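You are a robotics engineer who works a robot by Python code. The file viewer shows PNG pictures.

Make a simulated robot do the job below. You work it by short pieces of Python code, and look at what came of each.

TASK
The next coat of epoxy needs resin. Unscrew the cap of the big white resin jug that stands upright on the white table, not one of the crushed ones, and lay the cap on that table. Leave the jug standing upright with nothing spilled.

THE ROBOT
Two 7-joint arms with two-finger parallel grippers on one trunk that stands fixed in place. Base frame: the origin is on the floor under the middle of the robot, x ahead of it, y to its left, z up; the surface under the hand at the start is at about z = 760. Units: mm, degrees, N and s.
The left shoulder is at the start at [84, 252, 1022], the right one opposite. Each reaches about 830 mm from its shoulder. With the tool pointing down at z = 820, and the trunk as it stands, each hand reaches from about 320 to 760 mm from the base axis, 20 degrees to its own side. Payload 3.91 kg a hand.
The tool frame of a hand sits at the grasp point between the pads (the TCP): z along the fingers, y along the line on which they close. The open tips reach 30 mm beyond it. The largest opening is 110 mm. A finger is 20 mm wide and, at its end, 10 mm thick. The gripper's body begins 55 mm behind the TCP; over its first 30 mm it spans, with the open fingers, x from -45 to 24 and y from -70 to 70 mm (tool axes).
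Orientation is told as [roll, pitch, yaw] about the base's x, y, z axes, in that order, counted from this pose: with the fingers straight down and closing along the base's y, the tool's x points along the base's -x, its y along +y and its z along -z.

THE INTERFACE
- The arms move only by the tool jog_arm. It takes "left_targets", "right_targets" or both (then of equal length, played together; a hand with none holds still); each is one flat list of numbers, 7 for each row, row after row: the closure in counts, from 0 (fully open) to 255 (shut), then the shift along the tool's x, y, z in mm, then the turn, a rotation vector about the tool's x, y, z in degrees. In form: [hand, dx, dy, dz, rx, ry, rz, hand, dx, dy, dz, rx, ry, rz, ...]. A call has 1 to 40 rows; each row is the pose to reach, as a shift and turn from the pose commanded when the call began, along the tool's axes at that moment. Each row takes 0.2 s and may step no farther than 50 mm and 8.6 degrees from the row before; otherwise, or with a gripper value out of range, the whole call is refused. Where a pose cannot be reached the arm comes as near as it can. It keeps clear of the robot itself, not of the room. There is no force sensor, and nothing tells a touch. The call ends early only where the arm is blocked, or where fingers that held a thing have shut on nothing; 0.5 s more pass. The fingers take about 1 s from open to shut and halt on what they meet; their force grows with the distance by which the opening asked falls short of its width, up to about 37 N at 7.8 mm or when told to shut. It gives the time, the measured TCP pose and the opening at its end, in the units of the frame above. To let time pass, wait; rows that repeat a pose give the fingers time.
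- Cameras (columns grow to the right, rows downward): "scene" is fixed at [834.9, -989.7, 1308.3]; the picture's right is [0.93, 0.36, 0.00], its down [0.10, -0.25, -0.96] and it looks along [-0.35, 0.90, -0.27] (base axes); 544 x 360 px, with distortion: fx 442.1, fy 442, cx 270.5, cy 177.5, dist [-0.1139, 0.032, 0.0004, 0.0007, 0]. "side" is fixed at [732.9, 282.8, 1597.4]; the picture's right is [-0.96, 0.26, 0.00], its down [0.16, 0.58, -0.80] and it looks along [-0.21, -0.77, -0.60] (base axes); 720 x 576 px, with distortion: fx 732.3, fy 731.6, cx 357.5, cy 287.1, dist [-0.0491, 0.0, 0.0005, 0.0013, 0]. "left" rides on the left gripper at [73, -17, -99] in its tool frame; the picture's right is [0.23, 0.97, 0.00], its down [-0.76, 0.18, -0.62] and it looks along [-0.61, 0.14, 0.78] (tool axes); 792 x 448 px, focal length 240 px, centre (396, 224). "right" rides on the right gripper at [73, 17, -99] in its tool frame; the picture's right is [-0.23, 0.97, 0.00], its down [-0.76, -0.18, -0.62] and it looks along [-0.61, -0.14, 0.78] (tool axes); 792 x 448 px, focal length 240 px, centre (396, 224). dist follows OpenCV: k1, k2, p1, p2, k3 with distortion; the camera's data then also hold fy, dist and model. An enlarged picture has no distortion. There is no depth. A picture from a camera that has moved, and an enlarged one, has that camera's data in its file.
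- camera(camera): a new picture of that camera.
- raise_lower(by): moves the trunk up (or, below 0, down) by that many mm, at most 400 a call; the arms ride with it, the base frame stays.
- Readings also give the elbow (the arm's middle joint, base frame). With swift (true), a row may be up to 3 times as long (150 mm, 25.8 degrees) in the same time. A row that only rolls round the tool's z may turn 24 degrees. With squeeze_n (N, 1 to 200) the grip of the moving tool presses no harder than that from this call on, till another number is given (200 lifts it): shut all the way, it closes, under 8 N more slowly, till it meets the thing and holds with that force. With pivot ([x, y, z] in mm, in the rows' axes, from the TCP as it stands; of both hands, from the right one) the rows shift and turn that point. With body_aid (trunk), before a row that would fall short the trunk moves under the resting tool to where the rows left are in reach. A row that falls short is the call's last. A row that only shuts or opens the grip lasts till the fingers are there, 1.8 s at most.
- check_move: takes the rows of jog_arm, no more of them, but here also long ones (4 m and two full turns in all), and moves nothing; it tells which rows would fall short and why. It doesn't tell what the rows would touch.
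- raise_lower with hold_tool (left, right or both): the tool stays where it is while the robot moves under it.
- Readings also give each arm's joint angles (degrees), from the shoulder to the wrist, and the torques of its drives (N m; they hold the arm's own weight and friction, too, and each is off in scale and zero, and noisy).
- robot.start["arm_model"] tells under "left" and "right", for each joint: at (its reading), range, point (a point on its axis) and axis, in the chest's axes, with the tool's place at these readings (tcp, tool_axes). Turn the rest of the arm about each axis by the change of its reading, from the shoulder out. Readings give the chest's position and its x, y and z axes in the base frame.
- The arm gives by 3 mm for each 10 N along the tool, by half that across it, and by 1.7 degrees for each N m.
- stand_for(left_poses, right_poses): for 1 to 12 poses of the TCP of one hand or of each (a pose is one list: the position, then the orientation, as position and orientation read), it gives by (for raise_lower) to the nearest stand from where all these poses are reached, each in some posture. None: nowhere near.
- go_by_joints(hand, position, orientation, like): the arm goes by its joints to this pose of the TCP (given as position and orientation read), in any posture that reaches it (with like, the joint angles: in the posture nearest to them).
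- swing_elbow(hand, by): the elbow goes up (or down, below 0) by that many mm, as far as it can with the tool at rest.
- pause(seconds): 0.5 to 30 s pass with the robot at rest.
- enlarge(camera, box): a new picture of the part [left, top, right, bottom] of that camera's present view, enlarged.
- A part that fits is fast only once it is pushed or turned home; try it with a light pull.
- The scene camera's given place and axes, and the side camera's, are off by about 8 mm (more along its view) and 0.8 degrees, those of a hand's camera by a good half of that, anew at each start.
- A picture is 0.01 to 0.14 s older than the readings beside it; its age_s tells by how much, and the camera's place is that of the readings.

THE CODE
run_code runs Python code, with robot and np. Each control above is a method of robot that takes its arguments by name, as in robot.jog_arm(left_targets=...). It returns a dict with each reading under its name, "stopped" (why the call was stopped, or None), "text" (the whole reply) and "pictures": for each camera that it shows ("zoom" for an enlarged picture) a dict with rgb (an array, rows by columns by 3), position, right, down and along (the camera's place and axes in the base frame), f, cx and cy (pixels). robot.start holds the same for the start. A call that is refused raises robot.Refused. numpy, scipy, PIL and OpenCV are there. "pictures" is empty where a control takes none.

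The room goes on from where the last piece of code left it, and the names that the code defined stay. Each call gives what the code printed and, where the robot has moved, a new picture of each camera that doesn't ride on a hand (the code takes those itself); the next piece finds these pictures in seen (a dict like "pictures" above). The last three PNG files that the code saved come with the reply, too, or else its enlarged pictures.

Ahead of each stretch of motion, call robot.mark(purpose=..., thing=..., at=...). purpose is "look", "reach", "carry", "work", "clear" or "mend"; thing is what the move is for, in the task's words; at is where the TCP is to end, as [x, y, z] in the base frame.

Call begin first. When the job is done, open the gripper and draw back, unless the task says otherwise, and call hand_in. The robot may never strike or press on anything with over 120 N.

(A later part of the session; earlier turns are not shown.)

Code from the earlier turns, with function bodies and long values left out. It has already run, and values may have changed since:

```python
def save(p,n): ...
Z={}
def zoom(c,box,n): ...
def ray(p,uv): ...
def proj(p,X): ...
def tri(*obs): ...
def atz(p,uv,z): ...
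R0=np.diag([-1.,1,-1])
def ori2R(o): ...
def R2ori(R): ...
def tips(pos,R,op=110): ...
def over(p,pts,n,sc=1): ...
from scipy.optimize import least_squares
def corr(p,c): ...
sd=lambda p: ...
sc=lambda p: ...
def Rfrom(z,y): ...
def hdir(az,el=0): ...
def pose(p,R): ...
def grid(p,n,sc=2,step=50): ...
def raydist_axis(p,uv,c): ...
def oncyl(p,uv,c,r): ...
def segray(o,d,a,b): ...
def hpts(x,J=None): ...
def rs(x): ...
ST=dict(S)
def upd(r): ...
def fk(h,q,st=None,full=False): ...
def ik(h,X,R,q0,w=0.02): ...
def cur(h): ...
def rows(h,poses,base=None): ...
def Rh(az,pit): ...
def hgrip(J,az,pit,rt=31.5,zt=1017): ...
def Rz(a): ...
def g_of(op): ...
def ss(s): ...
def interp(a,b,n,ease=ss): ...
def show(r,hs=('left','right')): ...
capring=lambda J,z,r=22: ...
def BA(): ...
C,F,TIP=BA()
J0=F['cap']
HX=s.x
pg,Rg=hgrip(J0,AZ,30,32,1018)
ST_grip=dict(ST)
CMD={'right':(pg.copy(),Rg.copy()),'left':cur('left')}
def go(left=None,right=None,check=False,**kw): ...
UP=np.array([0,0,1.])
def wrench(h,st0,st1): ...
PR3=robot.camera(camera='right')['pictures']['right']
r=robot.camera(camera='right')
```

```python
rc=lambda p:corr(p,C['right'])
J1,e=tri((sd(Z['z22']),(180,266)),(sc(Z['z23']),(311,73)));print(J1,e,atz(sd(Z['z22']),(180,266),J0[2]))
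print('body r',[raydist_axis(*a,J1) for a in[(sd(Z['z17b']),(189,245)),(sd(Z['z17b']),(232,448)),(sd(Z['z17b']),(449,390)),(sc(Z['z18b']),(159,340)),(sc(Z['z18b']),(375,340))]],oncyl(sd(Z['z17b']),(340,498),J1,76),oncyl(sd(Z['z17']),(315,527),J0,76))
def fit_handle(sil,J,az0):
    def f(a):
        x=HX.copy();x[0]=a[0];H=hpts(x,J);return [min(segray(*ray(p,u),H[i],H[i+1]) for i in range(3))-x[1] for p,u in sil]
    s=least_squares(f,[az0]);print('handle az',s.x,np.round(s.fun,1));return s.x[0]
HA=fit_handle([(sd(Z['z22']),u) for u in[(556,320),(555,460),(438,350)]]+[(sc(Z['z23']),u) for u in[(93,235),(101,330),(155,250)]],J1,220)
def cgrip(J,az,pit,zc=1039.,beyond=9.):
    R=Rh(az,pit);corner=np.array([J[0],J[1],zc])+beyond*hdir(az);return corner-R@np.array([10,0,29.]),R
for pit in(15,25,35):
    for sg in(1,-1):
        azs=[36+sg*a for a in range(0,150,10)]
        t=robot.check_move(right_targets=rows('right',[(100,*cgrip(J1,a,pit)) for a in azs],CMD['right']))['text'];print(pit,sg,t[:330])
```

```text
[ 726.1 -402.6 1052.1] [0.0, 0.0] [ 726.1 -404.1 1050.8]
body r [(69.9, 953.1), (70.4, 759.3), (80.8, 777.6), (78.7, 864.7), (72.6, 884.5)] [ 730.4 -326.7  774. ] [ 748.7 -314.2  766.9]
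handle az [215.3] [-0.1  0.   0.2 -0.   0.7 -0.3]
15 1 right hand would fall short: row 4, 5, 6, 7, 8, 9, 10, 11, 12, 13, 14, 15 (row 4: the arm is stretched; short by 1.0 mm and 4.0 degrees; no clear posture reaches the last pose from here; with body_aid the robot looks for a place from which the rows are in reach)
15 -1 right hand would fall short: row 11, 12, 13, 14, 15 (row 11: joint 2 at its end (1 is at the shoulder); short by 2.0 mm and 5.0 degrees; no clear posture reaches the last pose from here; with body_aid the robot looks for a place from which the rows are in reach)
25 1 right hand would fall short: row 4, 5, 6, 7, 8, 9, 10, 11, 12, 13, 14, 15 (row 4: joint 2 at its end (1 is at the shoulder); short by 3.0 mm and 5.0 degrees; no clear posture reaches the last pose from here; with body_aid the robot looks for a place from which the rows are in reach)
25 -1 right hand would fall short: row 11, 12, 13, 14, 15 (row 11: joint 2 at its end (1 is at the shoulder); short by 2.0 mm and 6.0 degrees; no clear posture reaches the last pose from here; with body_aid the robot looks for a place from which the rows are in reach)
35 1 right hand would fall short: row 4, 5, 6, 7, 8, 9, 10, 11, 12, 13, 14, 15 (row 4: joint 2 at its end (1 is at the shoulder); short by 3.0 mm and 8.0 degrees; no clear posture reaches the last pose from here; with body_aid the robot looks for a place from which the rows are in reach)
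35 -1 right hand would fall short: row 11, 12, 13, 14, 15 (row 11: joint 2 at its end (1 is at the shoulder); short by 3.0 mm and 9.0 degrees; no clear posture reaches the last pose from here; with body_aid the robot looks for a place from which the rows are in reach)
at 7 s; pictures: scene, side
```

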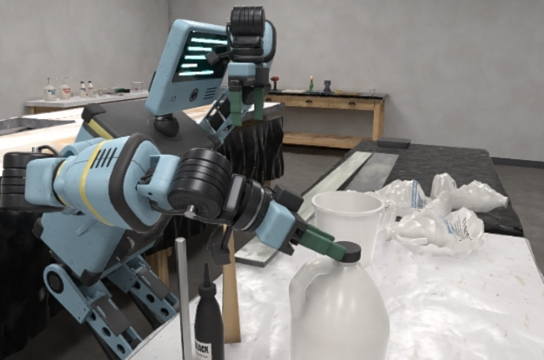

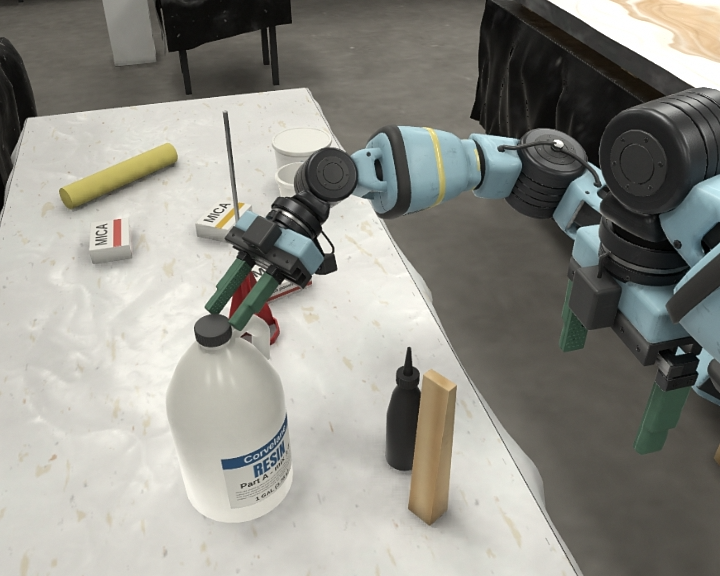

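```python
ST_pinch=dict(ST)
robot.mark(purpose='mend',thing='big white resin jug, let it settle after the handle slipped',at=[float(v) for v in CMD['right'][0]])
go(right=[(g_of(o),*CMD['right']) for o in(32,37,42,50,66)])
print(wrench('right',ST,ST_pinch))
zoom('right',[320,120,480,240],'z24');zoom('side',[185,285,295,373],'z25');zoom('scene',[285,228,385,320],'z26');zoom('side',[140,280,360,560],'z27');zoom('scene',[250,200,430,360],'z28')
grid(Z['z27'],'g1.png',1.5);grid(Z['z25'],'g2.png',1.5);grid(Z['z26'],'g3.png',2)
```

```text
stopped: None t 9.4 chest [67.1, -0.1, 1033.6]
right [695.5, -423.8, 1059.4] [-0.1, -59.8, 35.9] open 65.4 
  q [-19.5, 122.5, 54.9, 67.8, 147.2, -44.8, -46.3] 
  tau [15.84, 8.46, 8.33, -1.74, 0.35, 0.69, 0.01] elbow [256.5, -518.9, 1125.3]
cmd {'right': (array([ 695.8, -424. , 1058. ]), array([  0. , -60. ,  35.8])), 'left': (array([ 425.1,  -74.7, 1204.8]), array([-0.1,  0. ,  0.1]))}
[8.06, 1.82, -0.26, 0.34, 0.2, 0.83]
z24 (448, 792, 3) {'position': array([ 585.7, -480.1, 1044.9]), 'right': array([-0.5,  0.9,  0.2]), 'down': array([-0. , -0.2,  1. ]), 'along': array([0.9, 0.5, 0.1]), 'f': 897.2, 'cx': 381.1, 'cy': 388.3, 'age_s': 0.075}
z25 (579, 720, 3) {'position': array([ 732.9,  282.8, 1597.4]), 'right': array([-1. ,  0.3,  0. ]), 'down': array([ 0.2,  0.6, -0.8]), 'along': array([-0.2, -0.8, -0.6]), 'f': 4762.8, 'cx': 1126.6, 'cy': 15.5, 'age_s': 0.083}
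z26 (358, 544, 3) {'position': array([ 834.9, -989.7, 1308.3]), 'right': array([0.9, 0.4, 0. ]), 'down': array([ 0.1, -0.2, -1. ]), 'along': array([-0.4,  0.9, -0.3]), 'f': 1674.1, 'cx': 23.5, 'cy': -191.5, 'age_s': 0.081}
z27 (579, 720, 3) {'position': array([ 732.9,  282.8, 1597.4]), 'right': array([-1. ,  0.3,  0. ]), 'down': array([ 0.2,  0.6, -0.8]), 'along': array([-0.2, -0.8, -0.6]), 'f': 1494.0, 'cx': 582.1, 'cy': 14.6, 'age_s': 0.083}
z28 (358, 544, 3) {'position': array([ 834.9, -989.7, 1308.3]), 'right': array([0.9, 0.4, 0. ]), 'down': array([ 0.1, -0.2, -1. ]), 'along': array([-0.4,  0.9, -0.3]), 'f': 954.1, 'cx': 116.7, 'cy': -48.7, 'age_s': 0.081}
at 9 s; pictures: scene, side, g1.png, g2.png, g3.png
```

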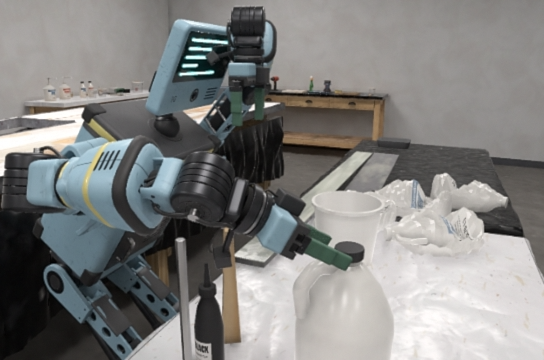

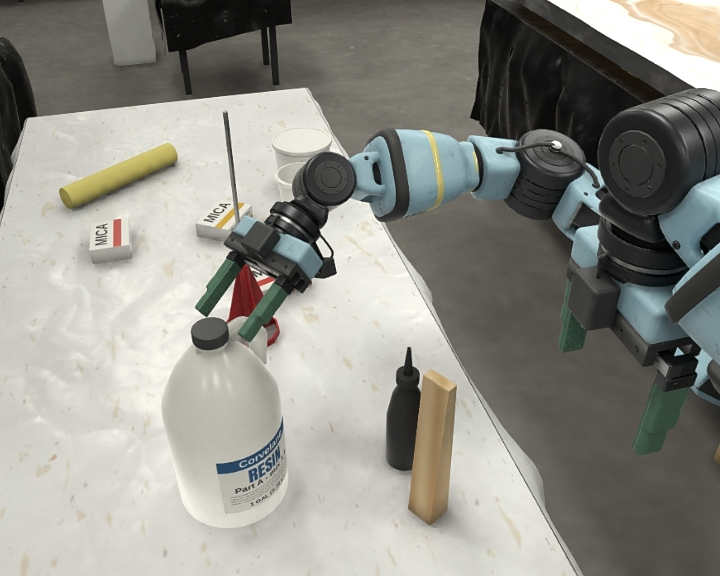

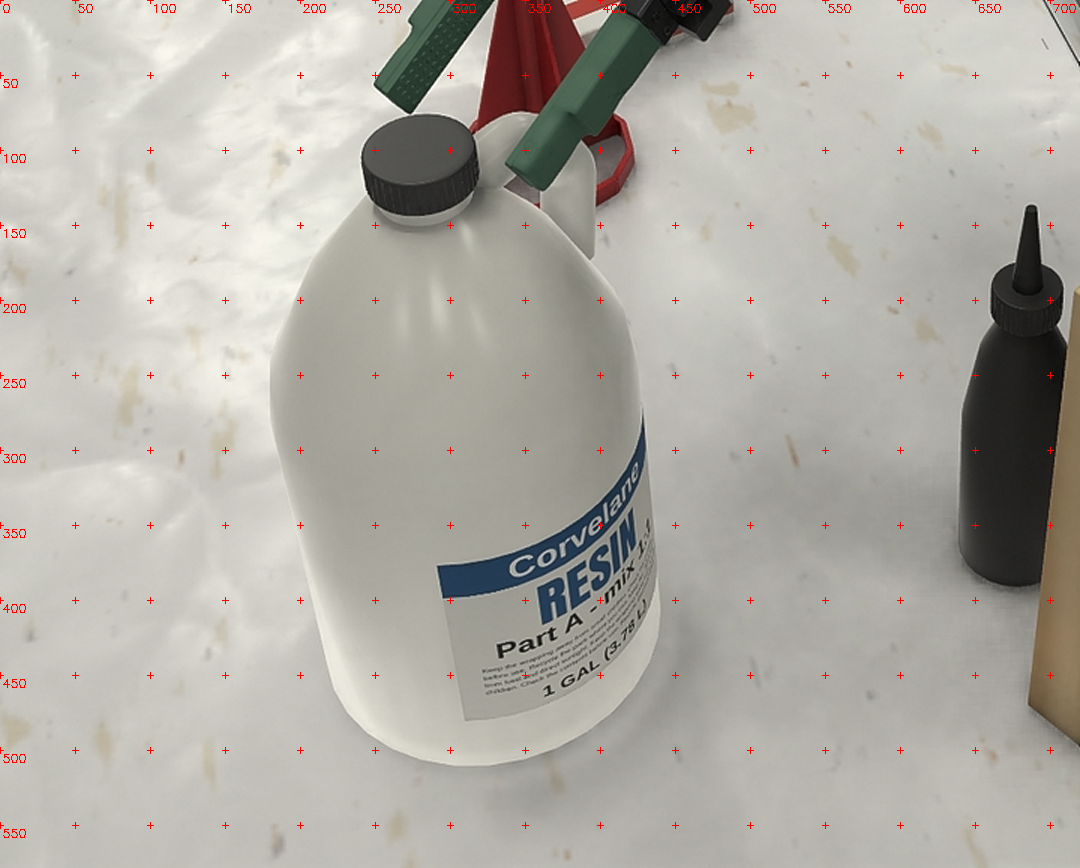

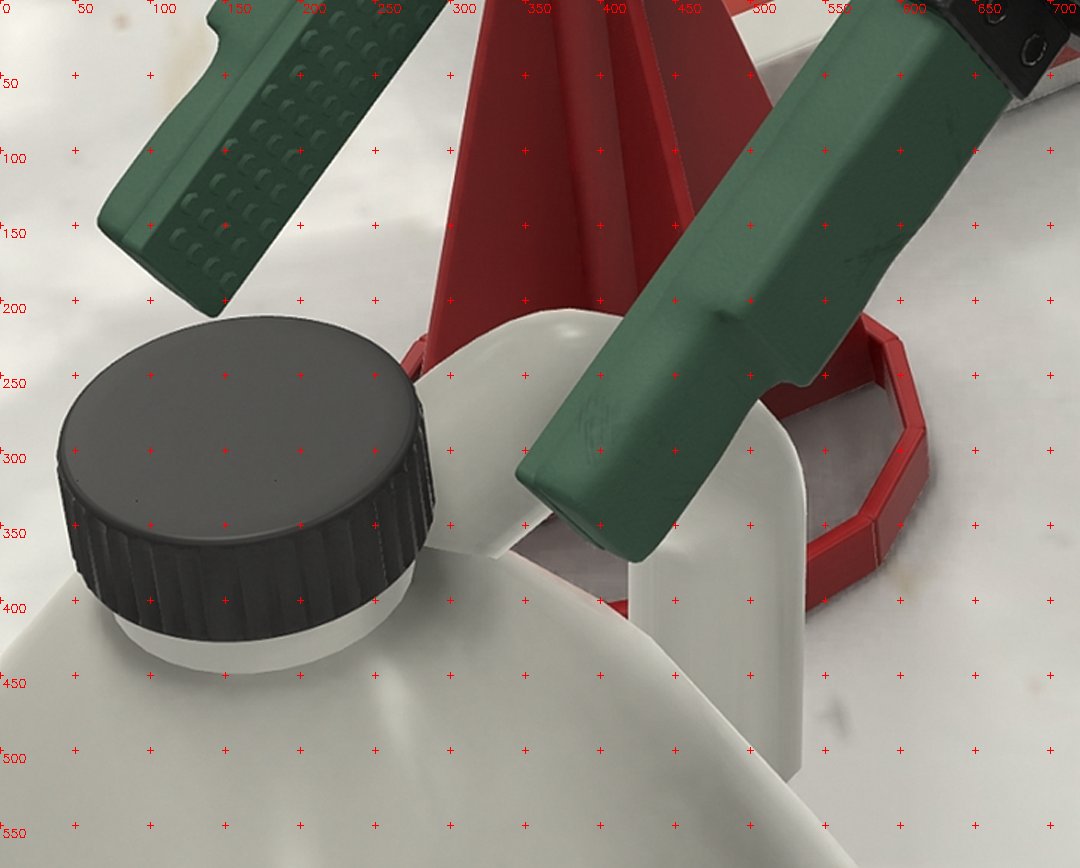

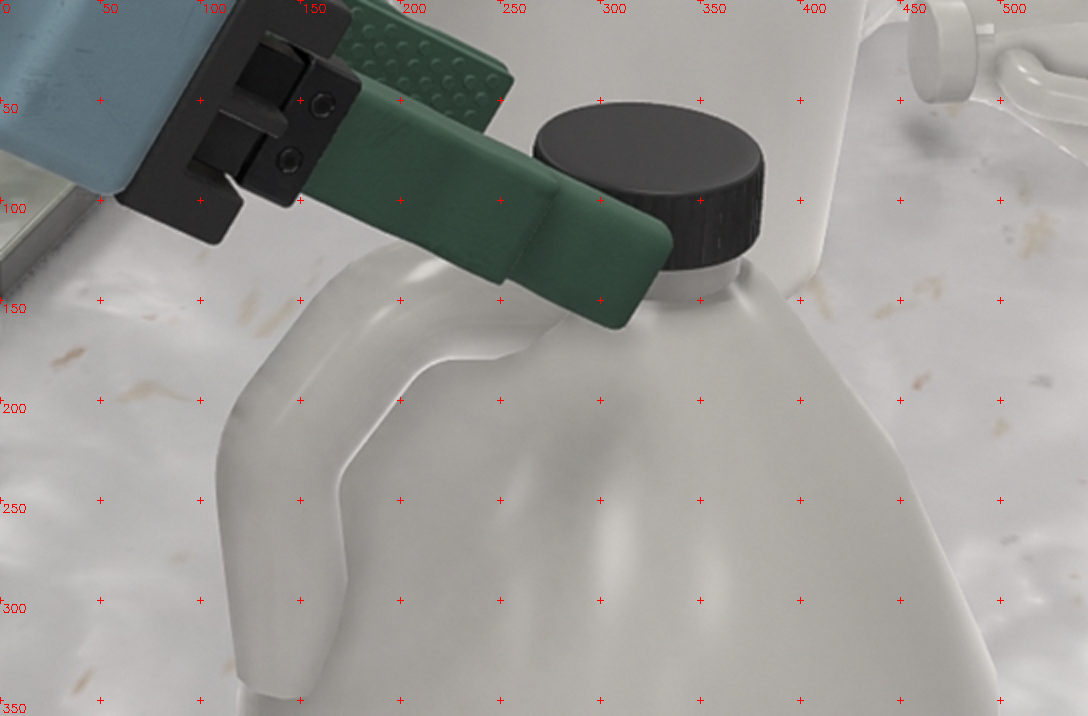

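```python
J2,e=tri((sd(Z['z25']),(159,286.5)),(sc(Z['z26']),(324,74.5)));print(J2,e,atz(sd(Z['z25']),(159,286.5),J0[2]))
print('body r',[raydist_axis(sd(Z['z27']),u,J2) for u in[(180,260),(221,455),(440,410)]],oncyl(sd(Z['z27']),(325,510),J2,76))
HA=fit_handle([(sd(Z['z25']),u) for u in[(537,340),(535,490),(419,390)]]+[(sc(Z['z26']),u) for u in[(108,240),(118,330),(169,250)]],J2,220)
pc,Rc=cgrip(J2,32,25,1033,9);print(pc)
robot.mark(purpose='reach',thing='cap of the big white resin jug',at=[float(v) for v in pc])
go(right=interp((g_of(66),*CMD['right']),(g_of(62),pc,Rc),5)+[(255,pc,Rc)])
ST_cap=dict(ST)
zoom('right',[320,130,480,250],'z29');zoom('side',[140,280,360,560],'z30');zoom('scene',[285,228,385,320],'z31');
```

```text
[ 730.4 -399.2 1050.8] [0.0, 0.0] [ 730.4 -399.2 1050.8]
body r [(72.3, 946.2), (73.8, 760.0), (77.4, 761.1)] [ 740.9 -324.   768.7]
handle az [215.6] [ 0.1 -0.  -0.1 -0.2 -0.6 -0.2]
[ 719.3 -406.2 1054.3]
stopped: None t 11.8 chest [67.1, -0.1, 1033.7]
right [718.2, -406.9, 1055.5] [-0.4, -65.1, 32.1] open 42.5 
  q [-23.9, 123.1, 58.9, 70.3, 144.7, -34.9, -42.7] 
  tau [15.09, 7.2, 9.53, -2.33, 0.38, 0.61, -0.11] elbow [266.3, -519.7, 1113.7]
cmd {'right': (array([ 719.3, -406.2, 1054.3]), array([  0., -65.,  32.])), 'left': (array([ 425.1,  -74.7, 1204.8]), array([-0.1,  0. ,  0.1]))}
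z29 (448, 792, 3) {'position': array([ 606.7, -455.4, 1029. ]), 'right': array([-0.4,  0.9,  0.2]), 'down': array([-0.1, -0.3,  1. ]), 'along': array([0.9, 0.4, 0.2]), 'f': 897.2, 'cx': 381.1, 'cy': 350.9, 'age_s': 0.072}
z30 (579, 720, 3) {'position': array([ 732.9,  282.8, 1597.4]), 'right': array([-1. ,  0.3,  0. ]), 'down': array([ 0.2,  0.6, -0.8]), 'along': array([-0.2, -0.8, -0.6]), 'f': 1494.0, 'cx': 582.1, 'cy': 14.6, 'age_s': 0.08}
z31 (358, 544, 3) {'position': array([ 834.9, -989.7, 1308.3]), 'right': array([0.9, 0.4, 0. ]), 'down': array([ 0.1, -0.2, -1. ]), 'along': array([-0.4,  0.9, -0.3]), 'f': 1674.1, 'cx': 23.5, 'cy': -191.5, 'age_s': 0.078}
at 12 s; pictures: scene, side, z29.png, z30.png, z31.png
```

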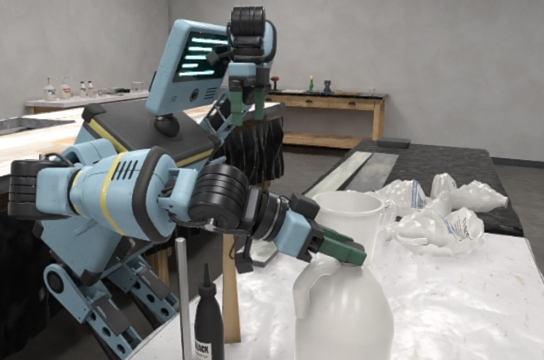

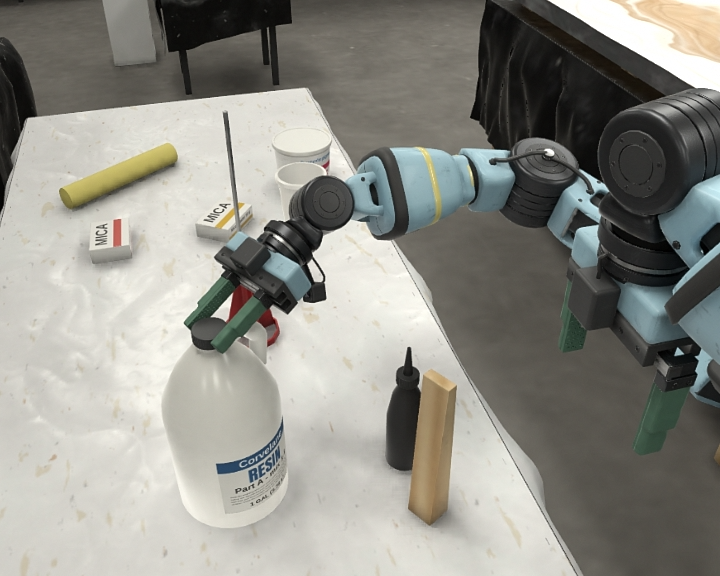

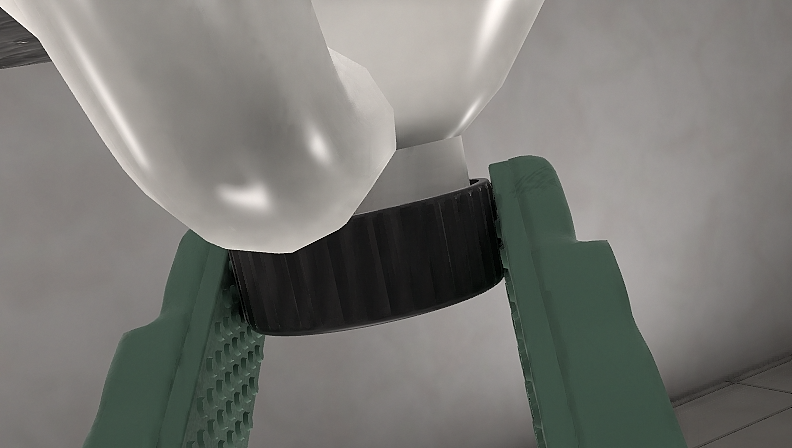

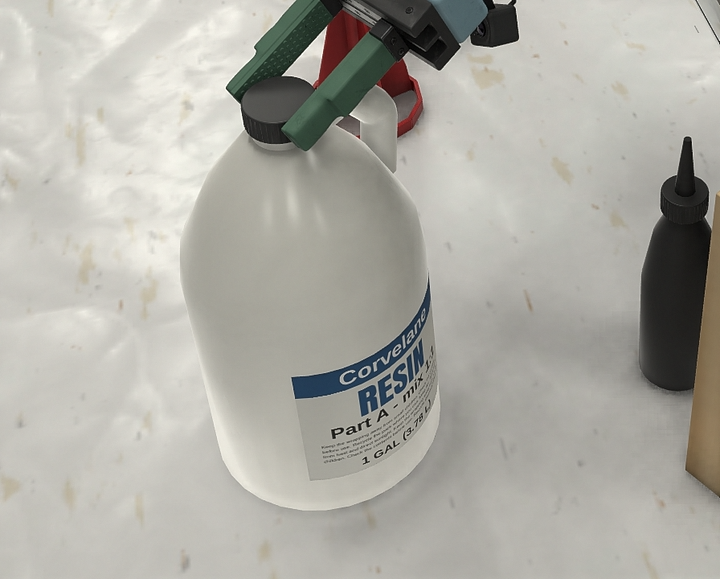

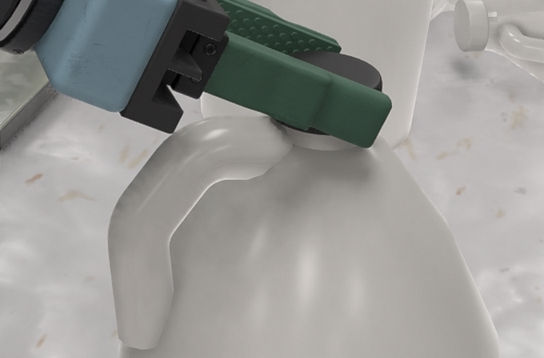

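```python
def arc(g,J,p0,Ra,ang,n,dz=0,ease=ss):
    c=np.array([J[0],J[1],0]);out=[]
    for i in range(1,n+1):
        s=ease(i/n);Q=Rz(ang*s);out.append((g,c+Q@(p0-c)+dz*s*UP,Q@Ra))
    return out
path=arc(255,J2,pc,Rc,20,7)
robot.mark(purpose='work',thing='cap of the big white resin jug',at=[float(v) for v in path[-1][1]])
go(right=path);print(wrench('right',ST_cap,ST))
zoom('right',[320,130,480,250],'z32');zoom('side',[140,280,360,560],'z33');zoom('scene',[285,228,385,320],'z34');
```

```text
stopped: None t 13.5 chest [68.0, -0.6, 1032.9]
right [723.9, -411.1, 1055.2] [-0.4, -64.9, 52.0] open 42.5 
  q [-40.7, 131.2, 83.7, 42.9, 149.6, -66.3, -65.3] 
  tau [19.49, 5.12, 8.12, 0.56, 1.12, 0.63, -0.1] elbow [318.3, -482.7, 1079.2]
cmd {'right': (array([ 722.4, -409.5, 1054.3]), array([ -0., -65.,  52.])), 'left': (array([ 425.1,  -74.7, 1204.8]), array([-0.1,  0. ,  0.1]))}
[-40.86, 17.79, -6.2, -0.04, -4.22, -7.16]
z32 (448, 792, 3) {'position': array([ 634.2, -494.2, 1029.8]), 'right': array([-0.7,  0.7,  0.2]), 'down': array([-0. , -0.3,  1. ]), 'along': array([0.7, 0.7, 0.2]), 'f': 897.2, 'cx': 381.1, 'cy': 350.9, 'age_s': 0.07}
z33 (579, 720, 3) {'position': array([ 732.9,  282.8, 1597.4]), 'right': array([-1. ,  0.3,  0. ]), 'down': array([ 0.2,  0.6, -0.8]), 'along': array([-0.2, -0.8, -0.6]), 'f': 1494.0, 'cx': 582.1, 'cy': 14.6, 'age_s': 0.077}
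z34 (358, 544, 3) {'position': array([ 834.9, -989.7, 1308.3]), 'right': array([0.9, 0.4, 0. ]), 'down': array([ 0.1, -0.2, -1. ]), 'along': array([-0.4,  0.9, -0.3]), 'f': 1674.1, 'cx': 23.5, 'cy': -191.5, 'age_s': 0.075}
at 14 s; pictures: scene, side, z32.png, z33.png, z34.png
```

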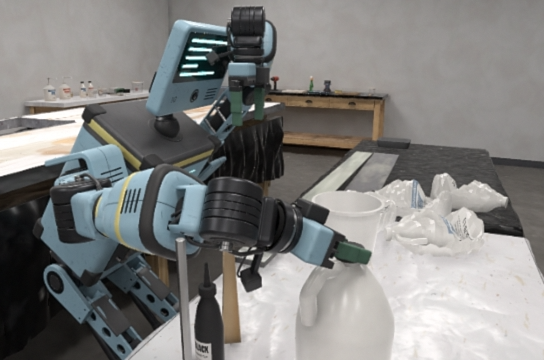

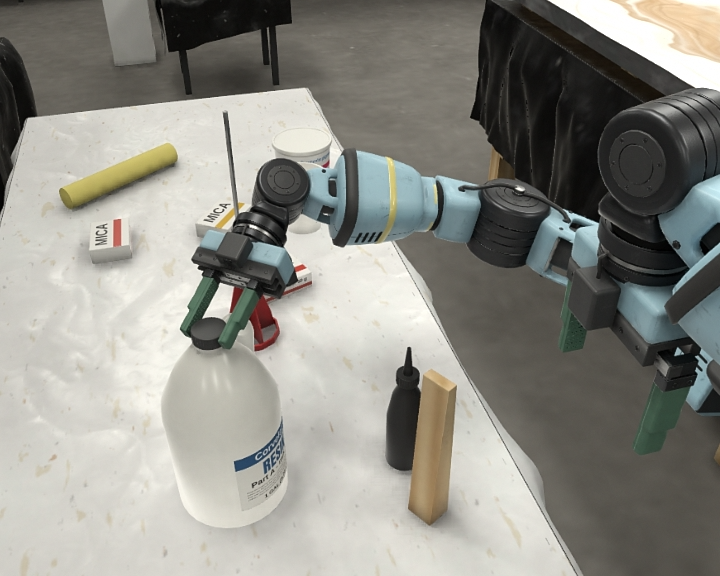

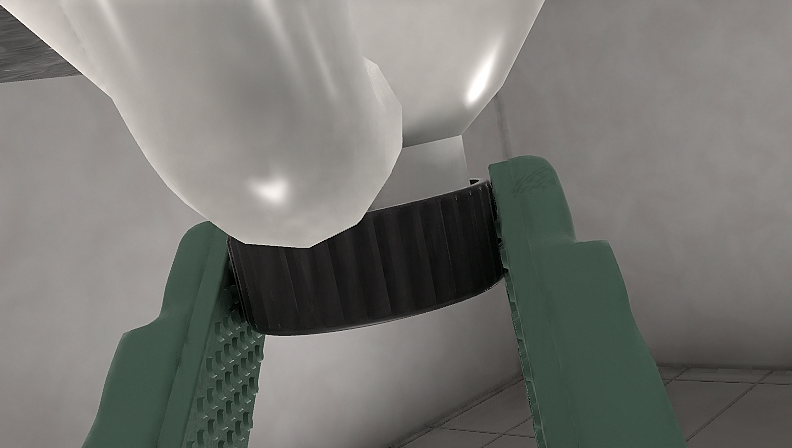

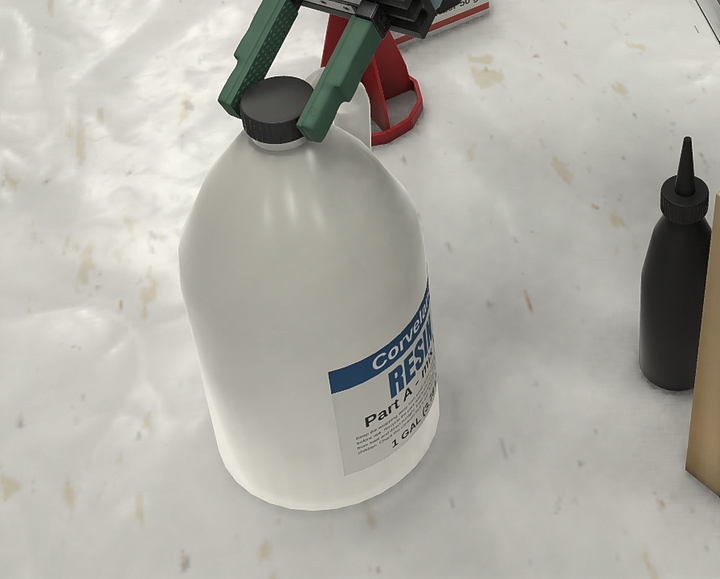

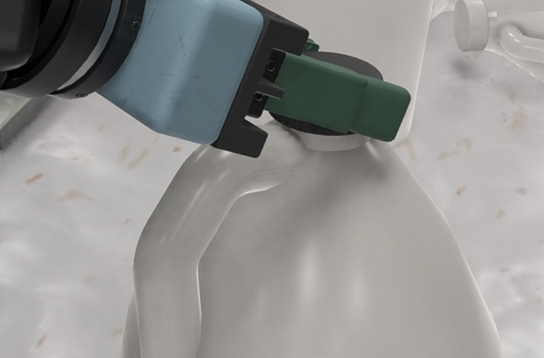

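```python
ST_pre=dict(ST)
p1,R1=CMD['right']
robot.mark(purpose='carry',thing='big white resin jug, to where both hands reach it',at=[525.,-63.,1054.])
go(right=interp((255,p1,R1),(255,p1+12*UP,R1),5));print(wrench('right',ST_pre,ST))
zoom('right',[320,130,480,250],'z35');zoom('side',[140,280,360,560],'z36');zoom('scene',[285,228,385,320],'z37');
```

```text
stopped: None t 14.9 chest [68.2, -0.7, 1032.8]
right [724.8, -408.5, 1059.6] [0.0, -64.1, 51.9] open 42.5 
  q [-39.8, 132.4, 83.3, 41.1, 149.2, -68.0, -64.9] 
  tau [31.88, 4.6, 16.51, -1.49, 4.14, 2.34, -0.01] elbow [323.4, -476.7, 1084.6]
cmd {'right': (array([ 722.4, -409.5, 1066.3]), array([ -0., -65.,  52.])), 'left': (array([ 425.1,  -74.7, 1204.8]), array([-0.1,  0. ,  0.1]))}
[3.4, -3.87, 21.15, 0.38, 0.24, 0.68]
z35 (448, 792, 3) {'position': array([ 638.7, -493.5, 1035.6]), 'right': array([-0.7,  0.7,  0.2]), 'down': array([-0. , -0.3,  1. ]), 'along': array([0.7, 0.7, 0.2]), 'f': 897.2, 'cx': 381.1, 'cy': 350.9, 'age_s': 0.067}
z36 (579, 720, 3) {'position': array([ 732.9,  282.8, 1597.4]), 'right': array([-1. ,  0.3,  0. ]), 'down': array([ 0.2,  0.6, -0.8]), 'along': array([-0.2, -0.8, -0.6]), 'f': 1494.0, 'cx': 582.1, 'cy': 14.6, 'age_s': 0.075}
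z37 (358, 544, 3) {'position': array([ 834.9, -989.7, 1308.3]), 'right': array([0.9, 0.4, 0. ]), 'down': array([ 0.1, -0.2, -1. ]), 'along': array([-0.4,  0.9, -0.3]), 'f': 1674.1, 'cx': 23.5, 'cy': -191.5, 'age_s': 0.073}
at 15 s; pictures: scene, side, z35.png, z36.png, z37.png
```

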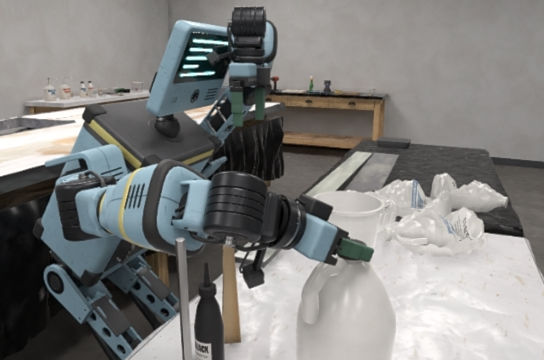

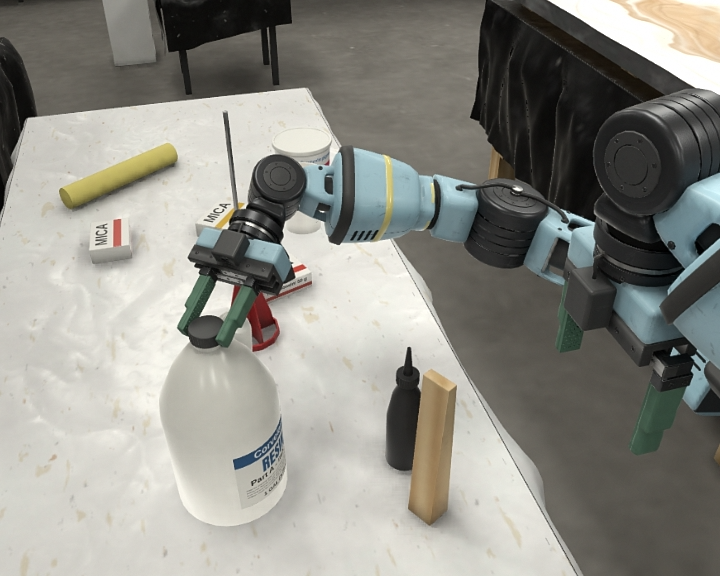

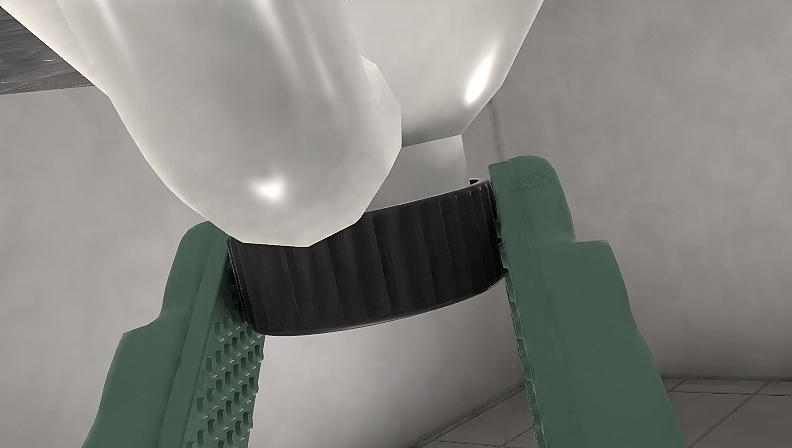

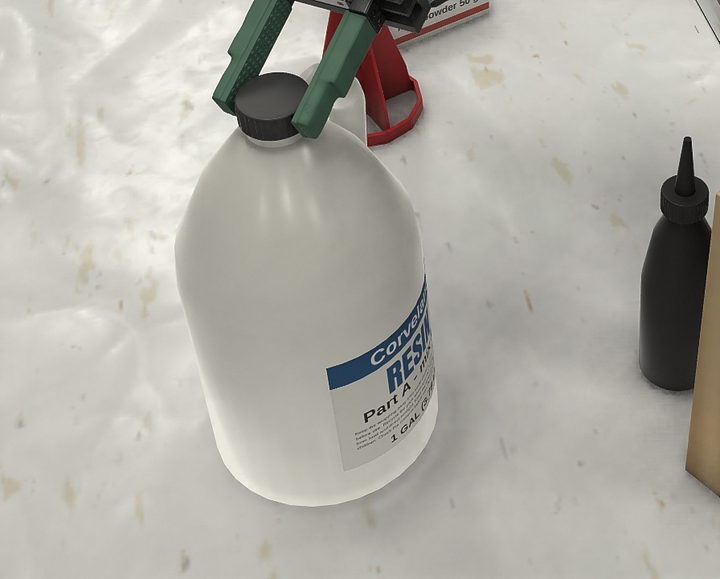

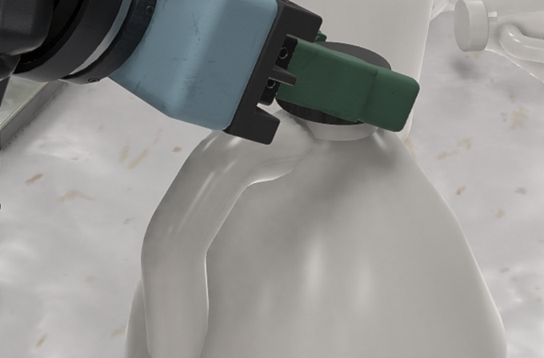

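```python
T=np.array([537.,-55.,J2[2]])
def carry(g,Ja,Jb,p0,Ra,dang,n,h0,hm,h1,bow):
    # jug axis from Ja to Jb on a bowed path; p0 = TCP with the jug on the table
    out=[];a=np.array([Ja[0],Ja[1],0]);b=np.array([Jb[0],Jb[1],0])
    for i in range(1,n+1):
        t=i/n;s=ss(t);c=a+(b-a)*s+np.array(bow)*4*s*(1-s)
        h=h0+(hm-h0)*ss(min(1,t/.3))+(h1-hm)*ss(max(0,(t-.72)/.28))
        ang=dang(s) if callable(dang) else dang*s
        Q=Rz(ang);out.append((g,c+Q@(p0-a)+h*UP,Q@Ra))
    return out
hov=(g_of(66),np.array([490.,15,1175]),Rz(-30)@R0)
for dang in(-4,-10,-16):
    pr=carry(255,J2,T,p1,R1,dang,22,12,45,18,[26,15,0])
    pl=interp((0,*CMD['left']),hov,12);pl+=[pl[-1]]*(22-12)
    az=54+dang
    ex=[(255,*hgrip(T,az,20,36,1016))]*6
    exl=[hov,(100,np.array([T[0],T[1],1105]),Rz(-30)@R0)]+[(100,np.array([T[0],T[1],1068]),Rz(a)@R0) for a in(-30,60,140,179)]
    print(dang);go(left=pl+exl,right=pr+ex,check=True)
stick=F['stick']
for g,p_,R_ in pr:
    cam=p_+R_@np.array([83,19,-112]);print(p_,'cam-stick',round(np.linalg.norm(cam[:2]-stick[:2])),round(cam[2]-7-stick[2]))
```

```text
-4
every row is in reach
-10
every row is in reach
-16
every row is in reach
[ 721.8 -407.1 1068.4] cam-stick 256 25
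[ 720.2 -400.1 1073.6] cam-stick 249 31
[ 717.4 -389.1 1080.6] cam-stick 237 38
[ 713.5 -374.6 1088. ] cam-stick 222 45
[ 708.5 -357.1 1094.4] cam-stick 203 52
[ 702.1 -337.3 1098.6] cam-stick 182 56
[ 694.4 -315.7 1099.3] cam-stick 159 56
[ 685.3 -292.8 1099.3] cam-stick 134 56
[ 674.9 -269.1 1099.3] cam-stick 109 56
[ 663.2 -245.  1099.3] cam-stick 84 56
[ 650.3 -221.2 1099.3] cam-stick 62 56
[ 636.5 -197.9 1099.3] cam-stick 47 56
[ 622.  -175.5 1099.3] cam-stick 49 56
[ 607.1 -154.4 1099.3] cam-stick 63 56
[ 592.2 -134.8 1099.3] cam-stick 83 56
[ 577.7 -117.1 1099.3] cam-stick 105 56
[ 564.  -101.5 1096.8] cam-stick 125 54
[ 551.8  -88.2 1091.7] cam-stick 143 49
[ 541.4  -77.4 1085.3] cam-stick 158 42
[ 533.4  -69.4 1079. ] cam-stick 169 36
[ 528.2  -64.4 1074.2] cam-stick 177 31
[ 526.4  -62.7 1072.3] cam-stick 179 29
at 15 s; pictures: scene, side
```

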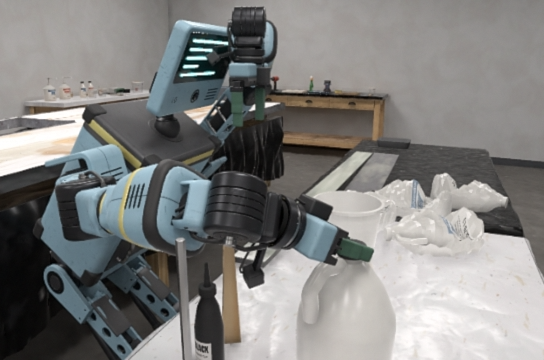

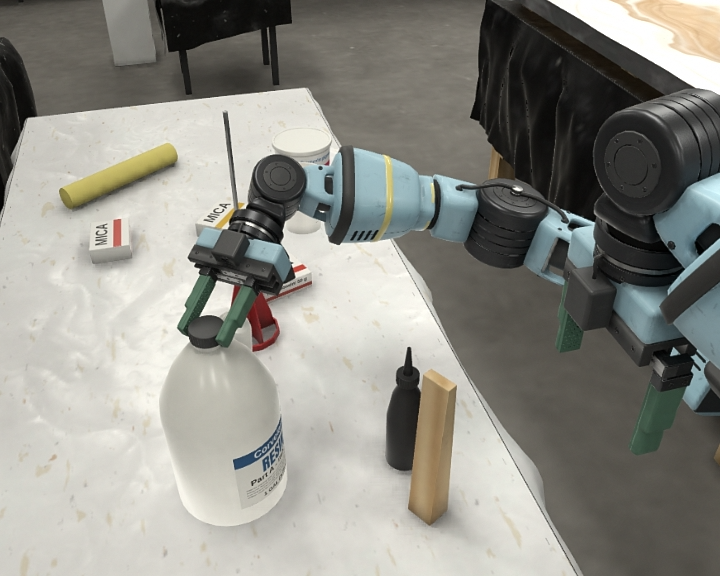

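```python
pr=carry(255,J2,T,p1,R1,-10,22,12,45,45,[26,15,0])
pr+=[pr[-1]]*4
# blend the descent into the end of the carry
for i in range(15,26):
    g,p_,R_=pr[i];pr[i]=(g,p_-45*ss((i-14)/11)*UP,R_)
pl=interp((0,*CMD['left']),hov,12);pl+=[pl[-1]]*(len(pr)-12)
t=go(left=pl,right=pr,check=True)
if 'every row' in t:
    robot.mark(purpose='carry',thing='big white resin jug, to where both hands reach it',at=[float(v) for v in pr[-1][1]])
    go(left=pl,right=pr)
    zoom('right',[320,130,480,250],'z38');zoom('scene',[200,110,360,300],'z39');PL1=robot.camera(camera='left')['pictures']['left'];save(PL1,'l.png')
```

```text
every row is in reach
stopped: None t 21.1 chest [66.8, -1.7, 1033.9]
left [491.3, 14.8, 1174.3] [0.0, 0.3, -29.7] open 66.1 
  q [159.9, 4.7, -81.1, 60.8, -62.2, 115.8, -144.3] 
  tau [13.95, 3.31, 7.48, -2.07, 0.01, 0.3, 0.12] elbow [354.0, 249.8, 1219.6]
right [526.6, -65.5, 1055.4] [-0.6, -64.8, 42.4] open 42.3 
  q [-10.6, 137.6, 61.5, 126.5, 54.4, -30.6, 74.5] 
  tau [19.09, 1.01, 15.66, -8.5, -1.98, 1.23, 0.07] elbow [281.8, -457.9, 1197.9]
cmd {'right': (array([ 527.3,  -63.7, 1054.3]), array([ -0., -65.,  42.])), 'left': (array([ 490.,   15., 1175.]), array([  0.,   0., -30.]))}
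z38 (448, 792, 3) {'position': array([ 425.8, -132.9, 1029.8]), 'right': array([-0.6,  0.8,  0.2]), 'down': array([-0.1, -0.3,  1. ]), 'along': array([0.8, 0.5, 0.2]), 'f': 897.2, 'cx': 381.1, 'cy': 350.9, 'age_s': 0.093}
z39 (358, 544, 3) {'position': array([ 834.9, -989.7, 1308.3]), 'right': array([0.9, 0.4, 0. ]), 'down': array([ 0.1, -0.2, -1. ]), 'along': array([-0.4,  0.9, -0.3]), 'f': 824.8, 'cx': 253.9, 'cy': 126.8, 'age_s': 0.065}
at 21 s; pictures: scene, side, z38.png, z39.png, l.png
```

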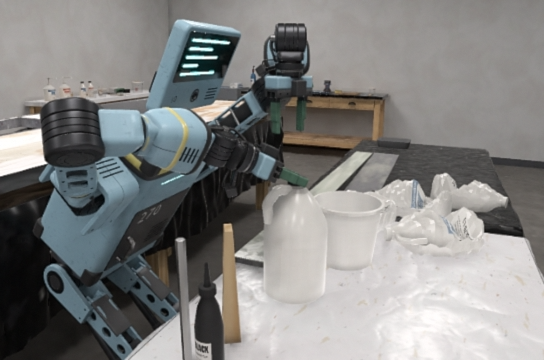

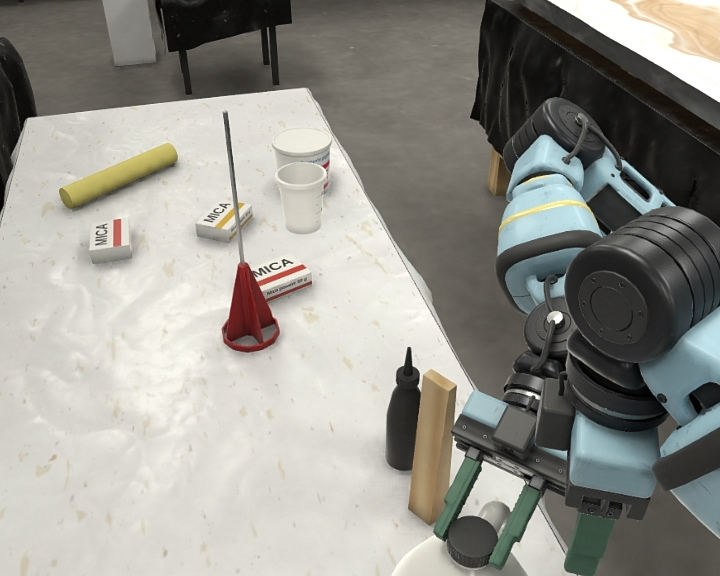

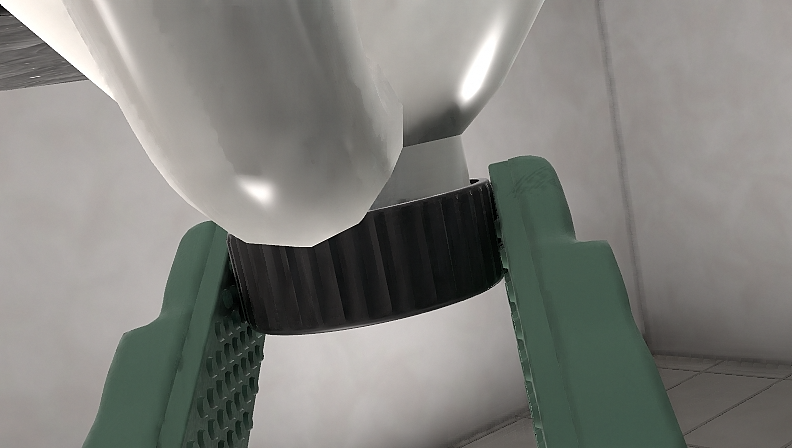

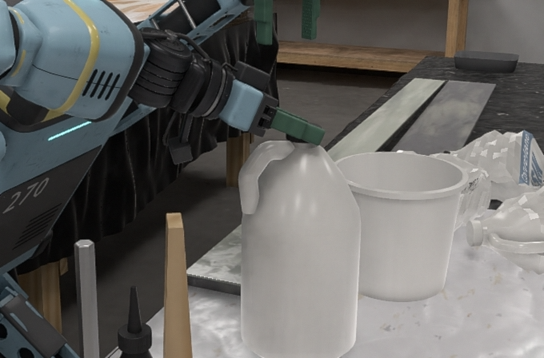

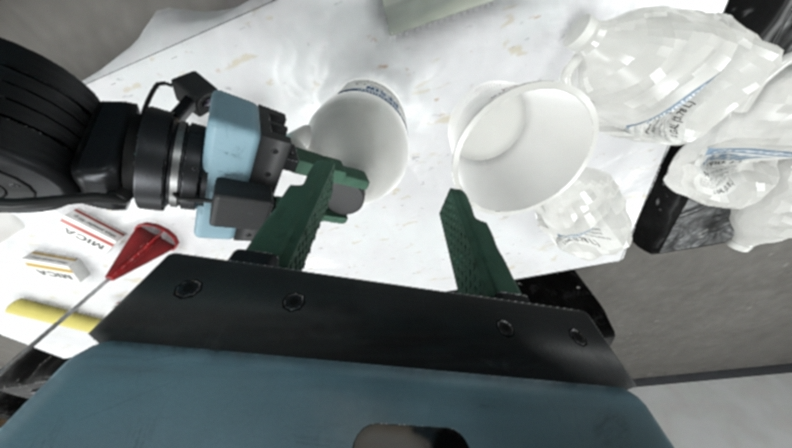

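```python
zoom('side',[420,480,540,576],'z40');zoom('scene',[255,160,335,230],'z41')
J3=np.array([537.2,-55.7,1050.8]);x=HX.copy();x[0]=224
pts=np.array(hpts(x,J3)+capring(J3,1050.8)+capring(J3,1036))
over(sd(Z['z40']),pts,'o2.png',1.5);over(sc(Z['z41']),pts,'o3.png',2)
ph,Rhh=hgrip(J3,44,25,44,1008);pa,Ra=CMD['right']
path=[(g_of(58),pa,Ra)]
for i,(g,p_,R_) in enumerate(interp((g_of(58),pa,Ra),(g_of(52),ph,Rhh),6)):
    s=ss((i+1)/6);p_=p_.copy();p_[2]=pa[2]+(ph[2]-pa[2])*s**1.8;path.append((g,p_,R_))
path.append((255,ph,Rhh))
t=go(right=path,check=True)
if 'every row' in t:
    robot.mark(purpose='reach',thing='handle of the big white resin jug, to hold it',at=[float(v) for v in ph])
    go(right=path);zoom('right',[300,120,500,290],'z42')
```

```text
z40 (579, 720, 3) {'position': array([ 732.9,  282.8, 1597.4]), 'right': array([-1. ,  0.3,  0. ]), 'down': array([ 0.2,  0.6, -0.8]), 'along': array([-0.2, -0.8, -0.6]), 'f': 4311.8, 'cx': -366.4, 'cy': -1140.6, 'age_s': 0.067}
z41 (358, 544, 3) {'position': array([ 834.9, -989.7, 1308.3]), 'right': array([0.9, 0.4, 0. ]), 'down': array([ 0.1, -0.2, -1. ]), 'along': array([-0.4,  0.9, -0.3]), 'f': 2257.1, 'cx': 146.1, 'cy': 89.4, 'age_s': 0.065}
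every row is in reach
stopped: None t 23.8 chest [66.3, -0.8, 1033.3]
right [485.4, -106.4, 1021.4] [0.5, -64.9, 43.6] open 23.9 
  q [-10.8, 126.1, 58.0, 137.2, 49.0, -30.0, 72.8] 
  tau [10.35, 4.71, 6.74, -3.96, -0.32, -0.1, -0.13] elbow [250.2, -506.4, 1161.8]
cmd {'right': (array([ 486. , -105.2, 1020.7]), array([ -0., -65.,  44.])), 'left': (array([ 490.,   15., 1175.]), array([  0.,   0., -30.]))}
z42 (448, 792, 3) {'position': array([ 386.2, -177.1,  996.9]), 'right': array([-0.6,  0.8,  0.2]), 'down': array([-0. , -0.3,  1. ]), 'along': array([0.8, 0.6, 0.2]), 'f': 633.3, 'cx': 385.5, 'cy': 274.1, 'age_s': 0.089}
at 24 s; pictures: scene, side, o2.png, o3.png, z42.png
```

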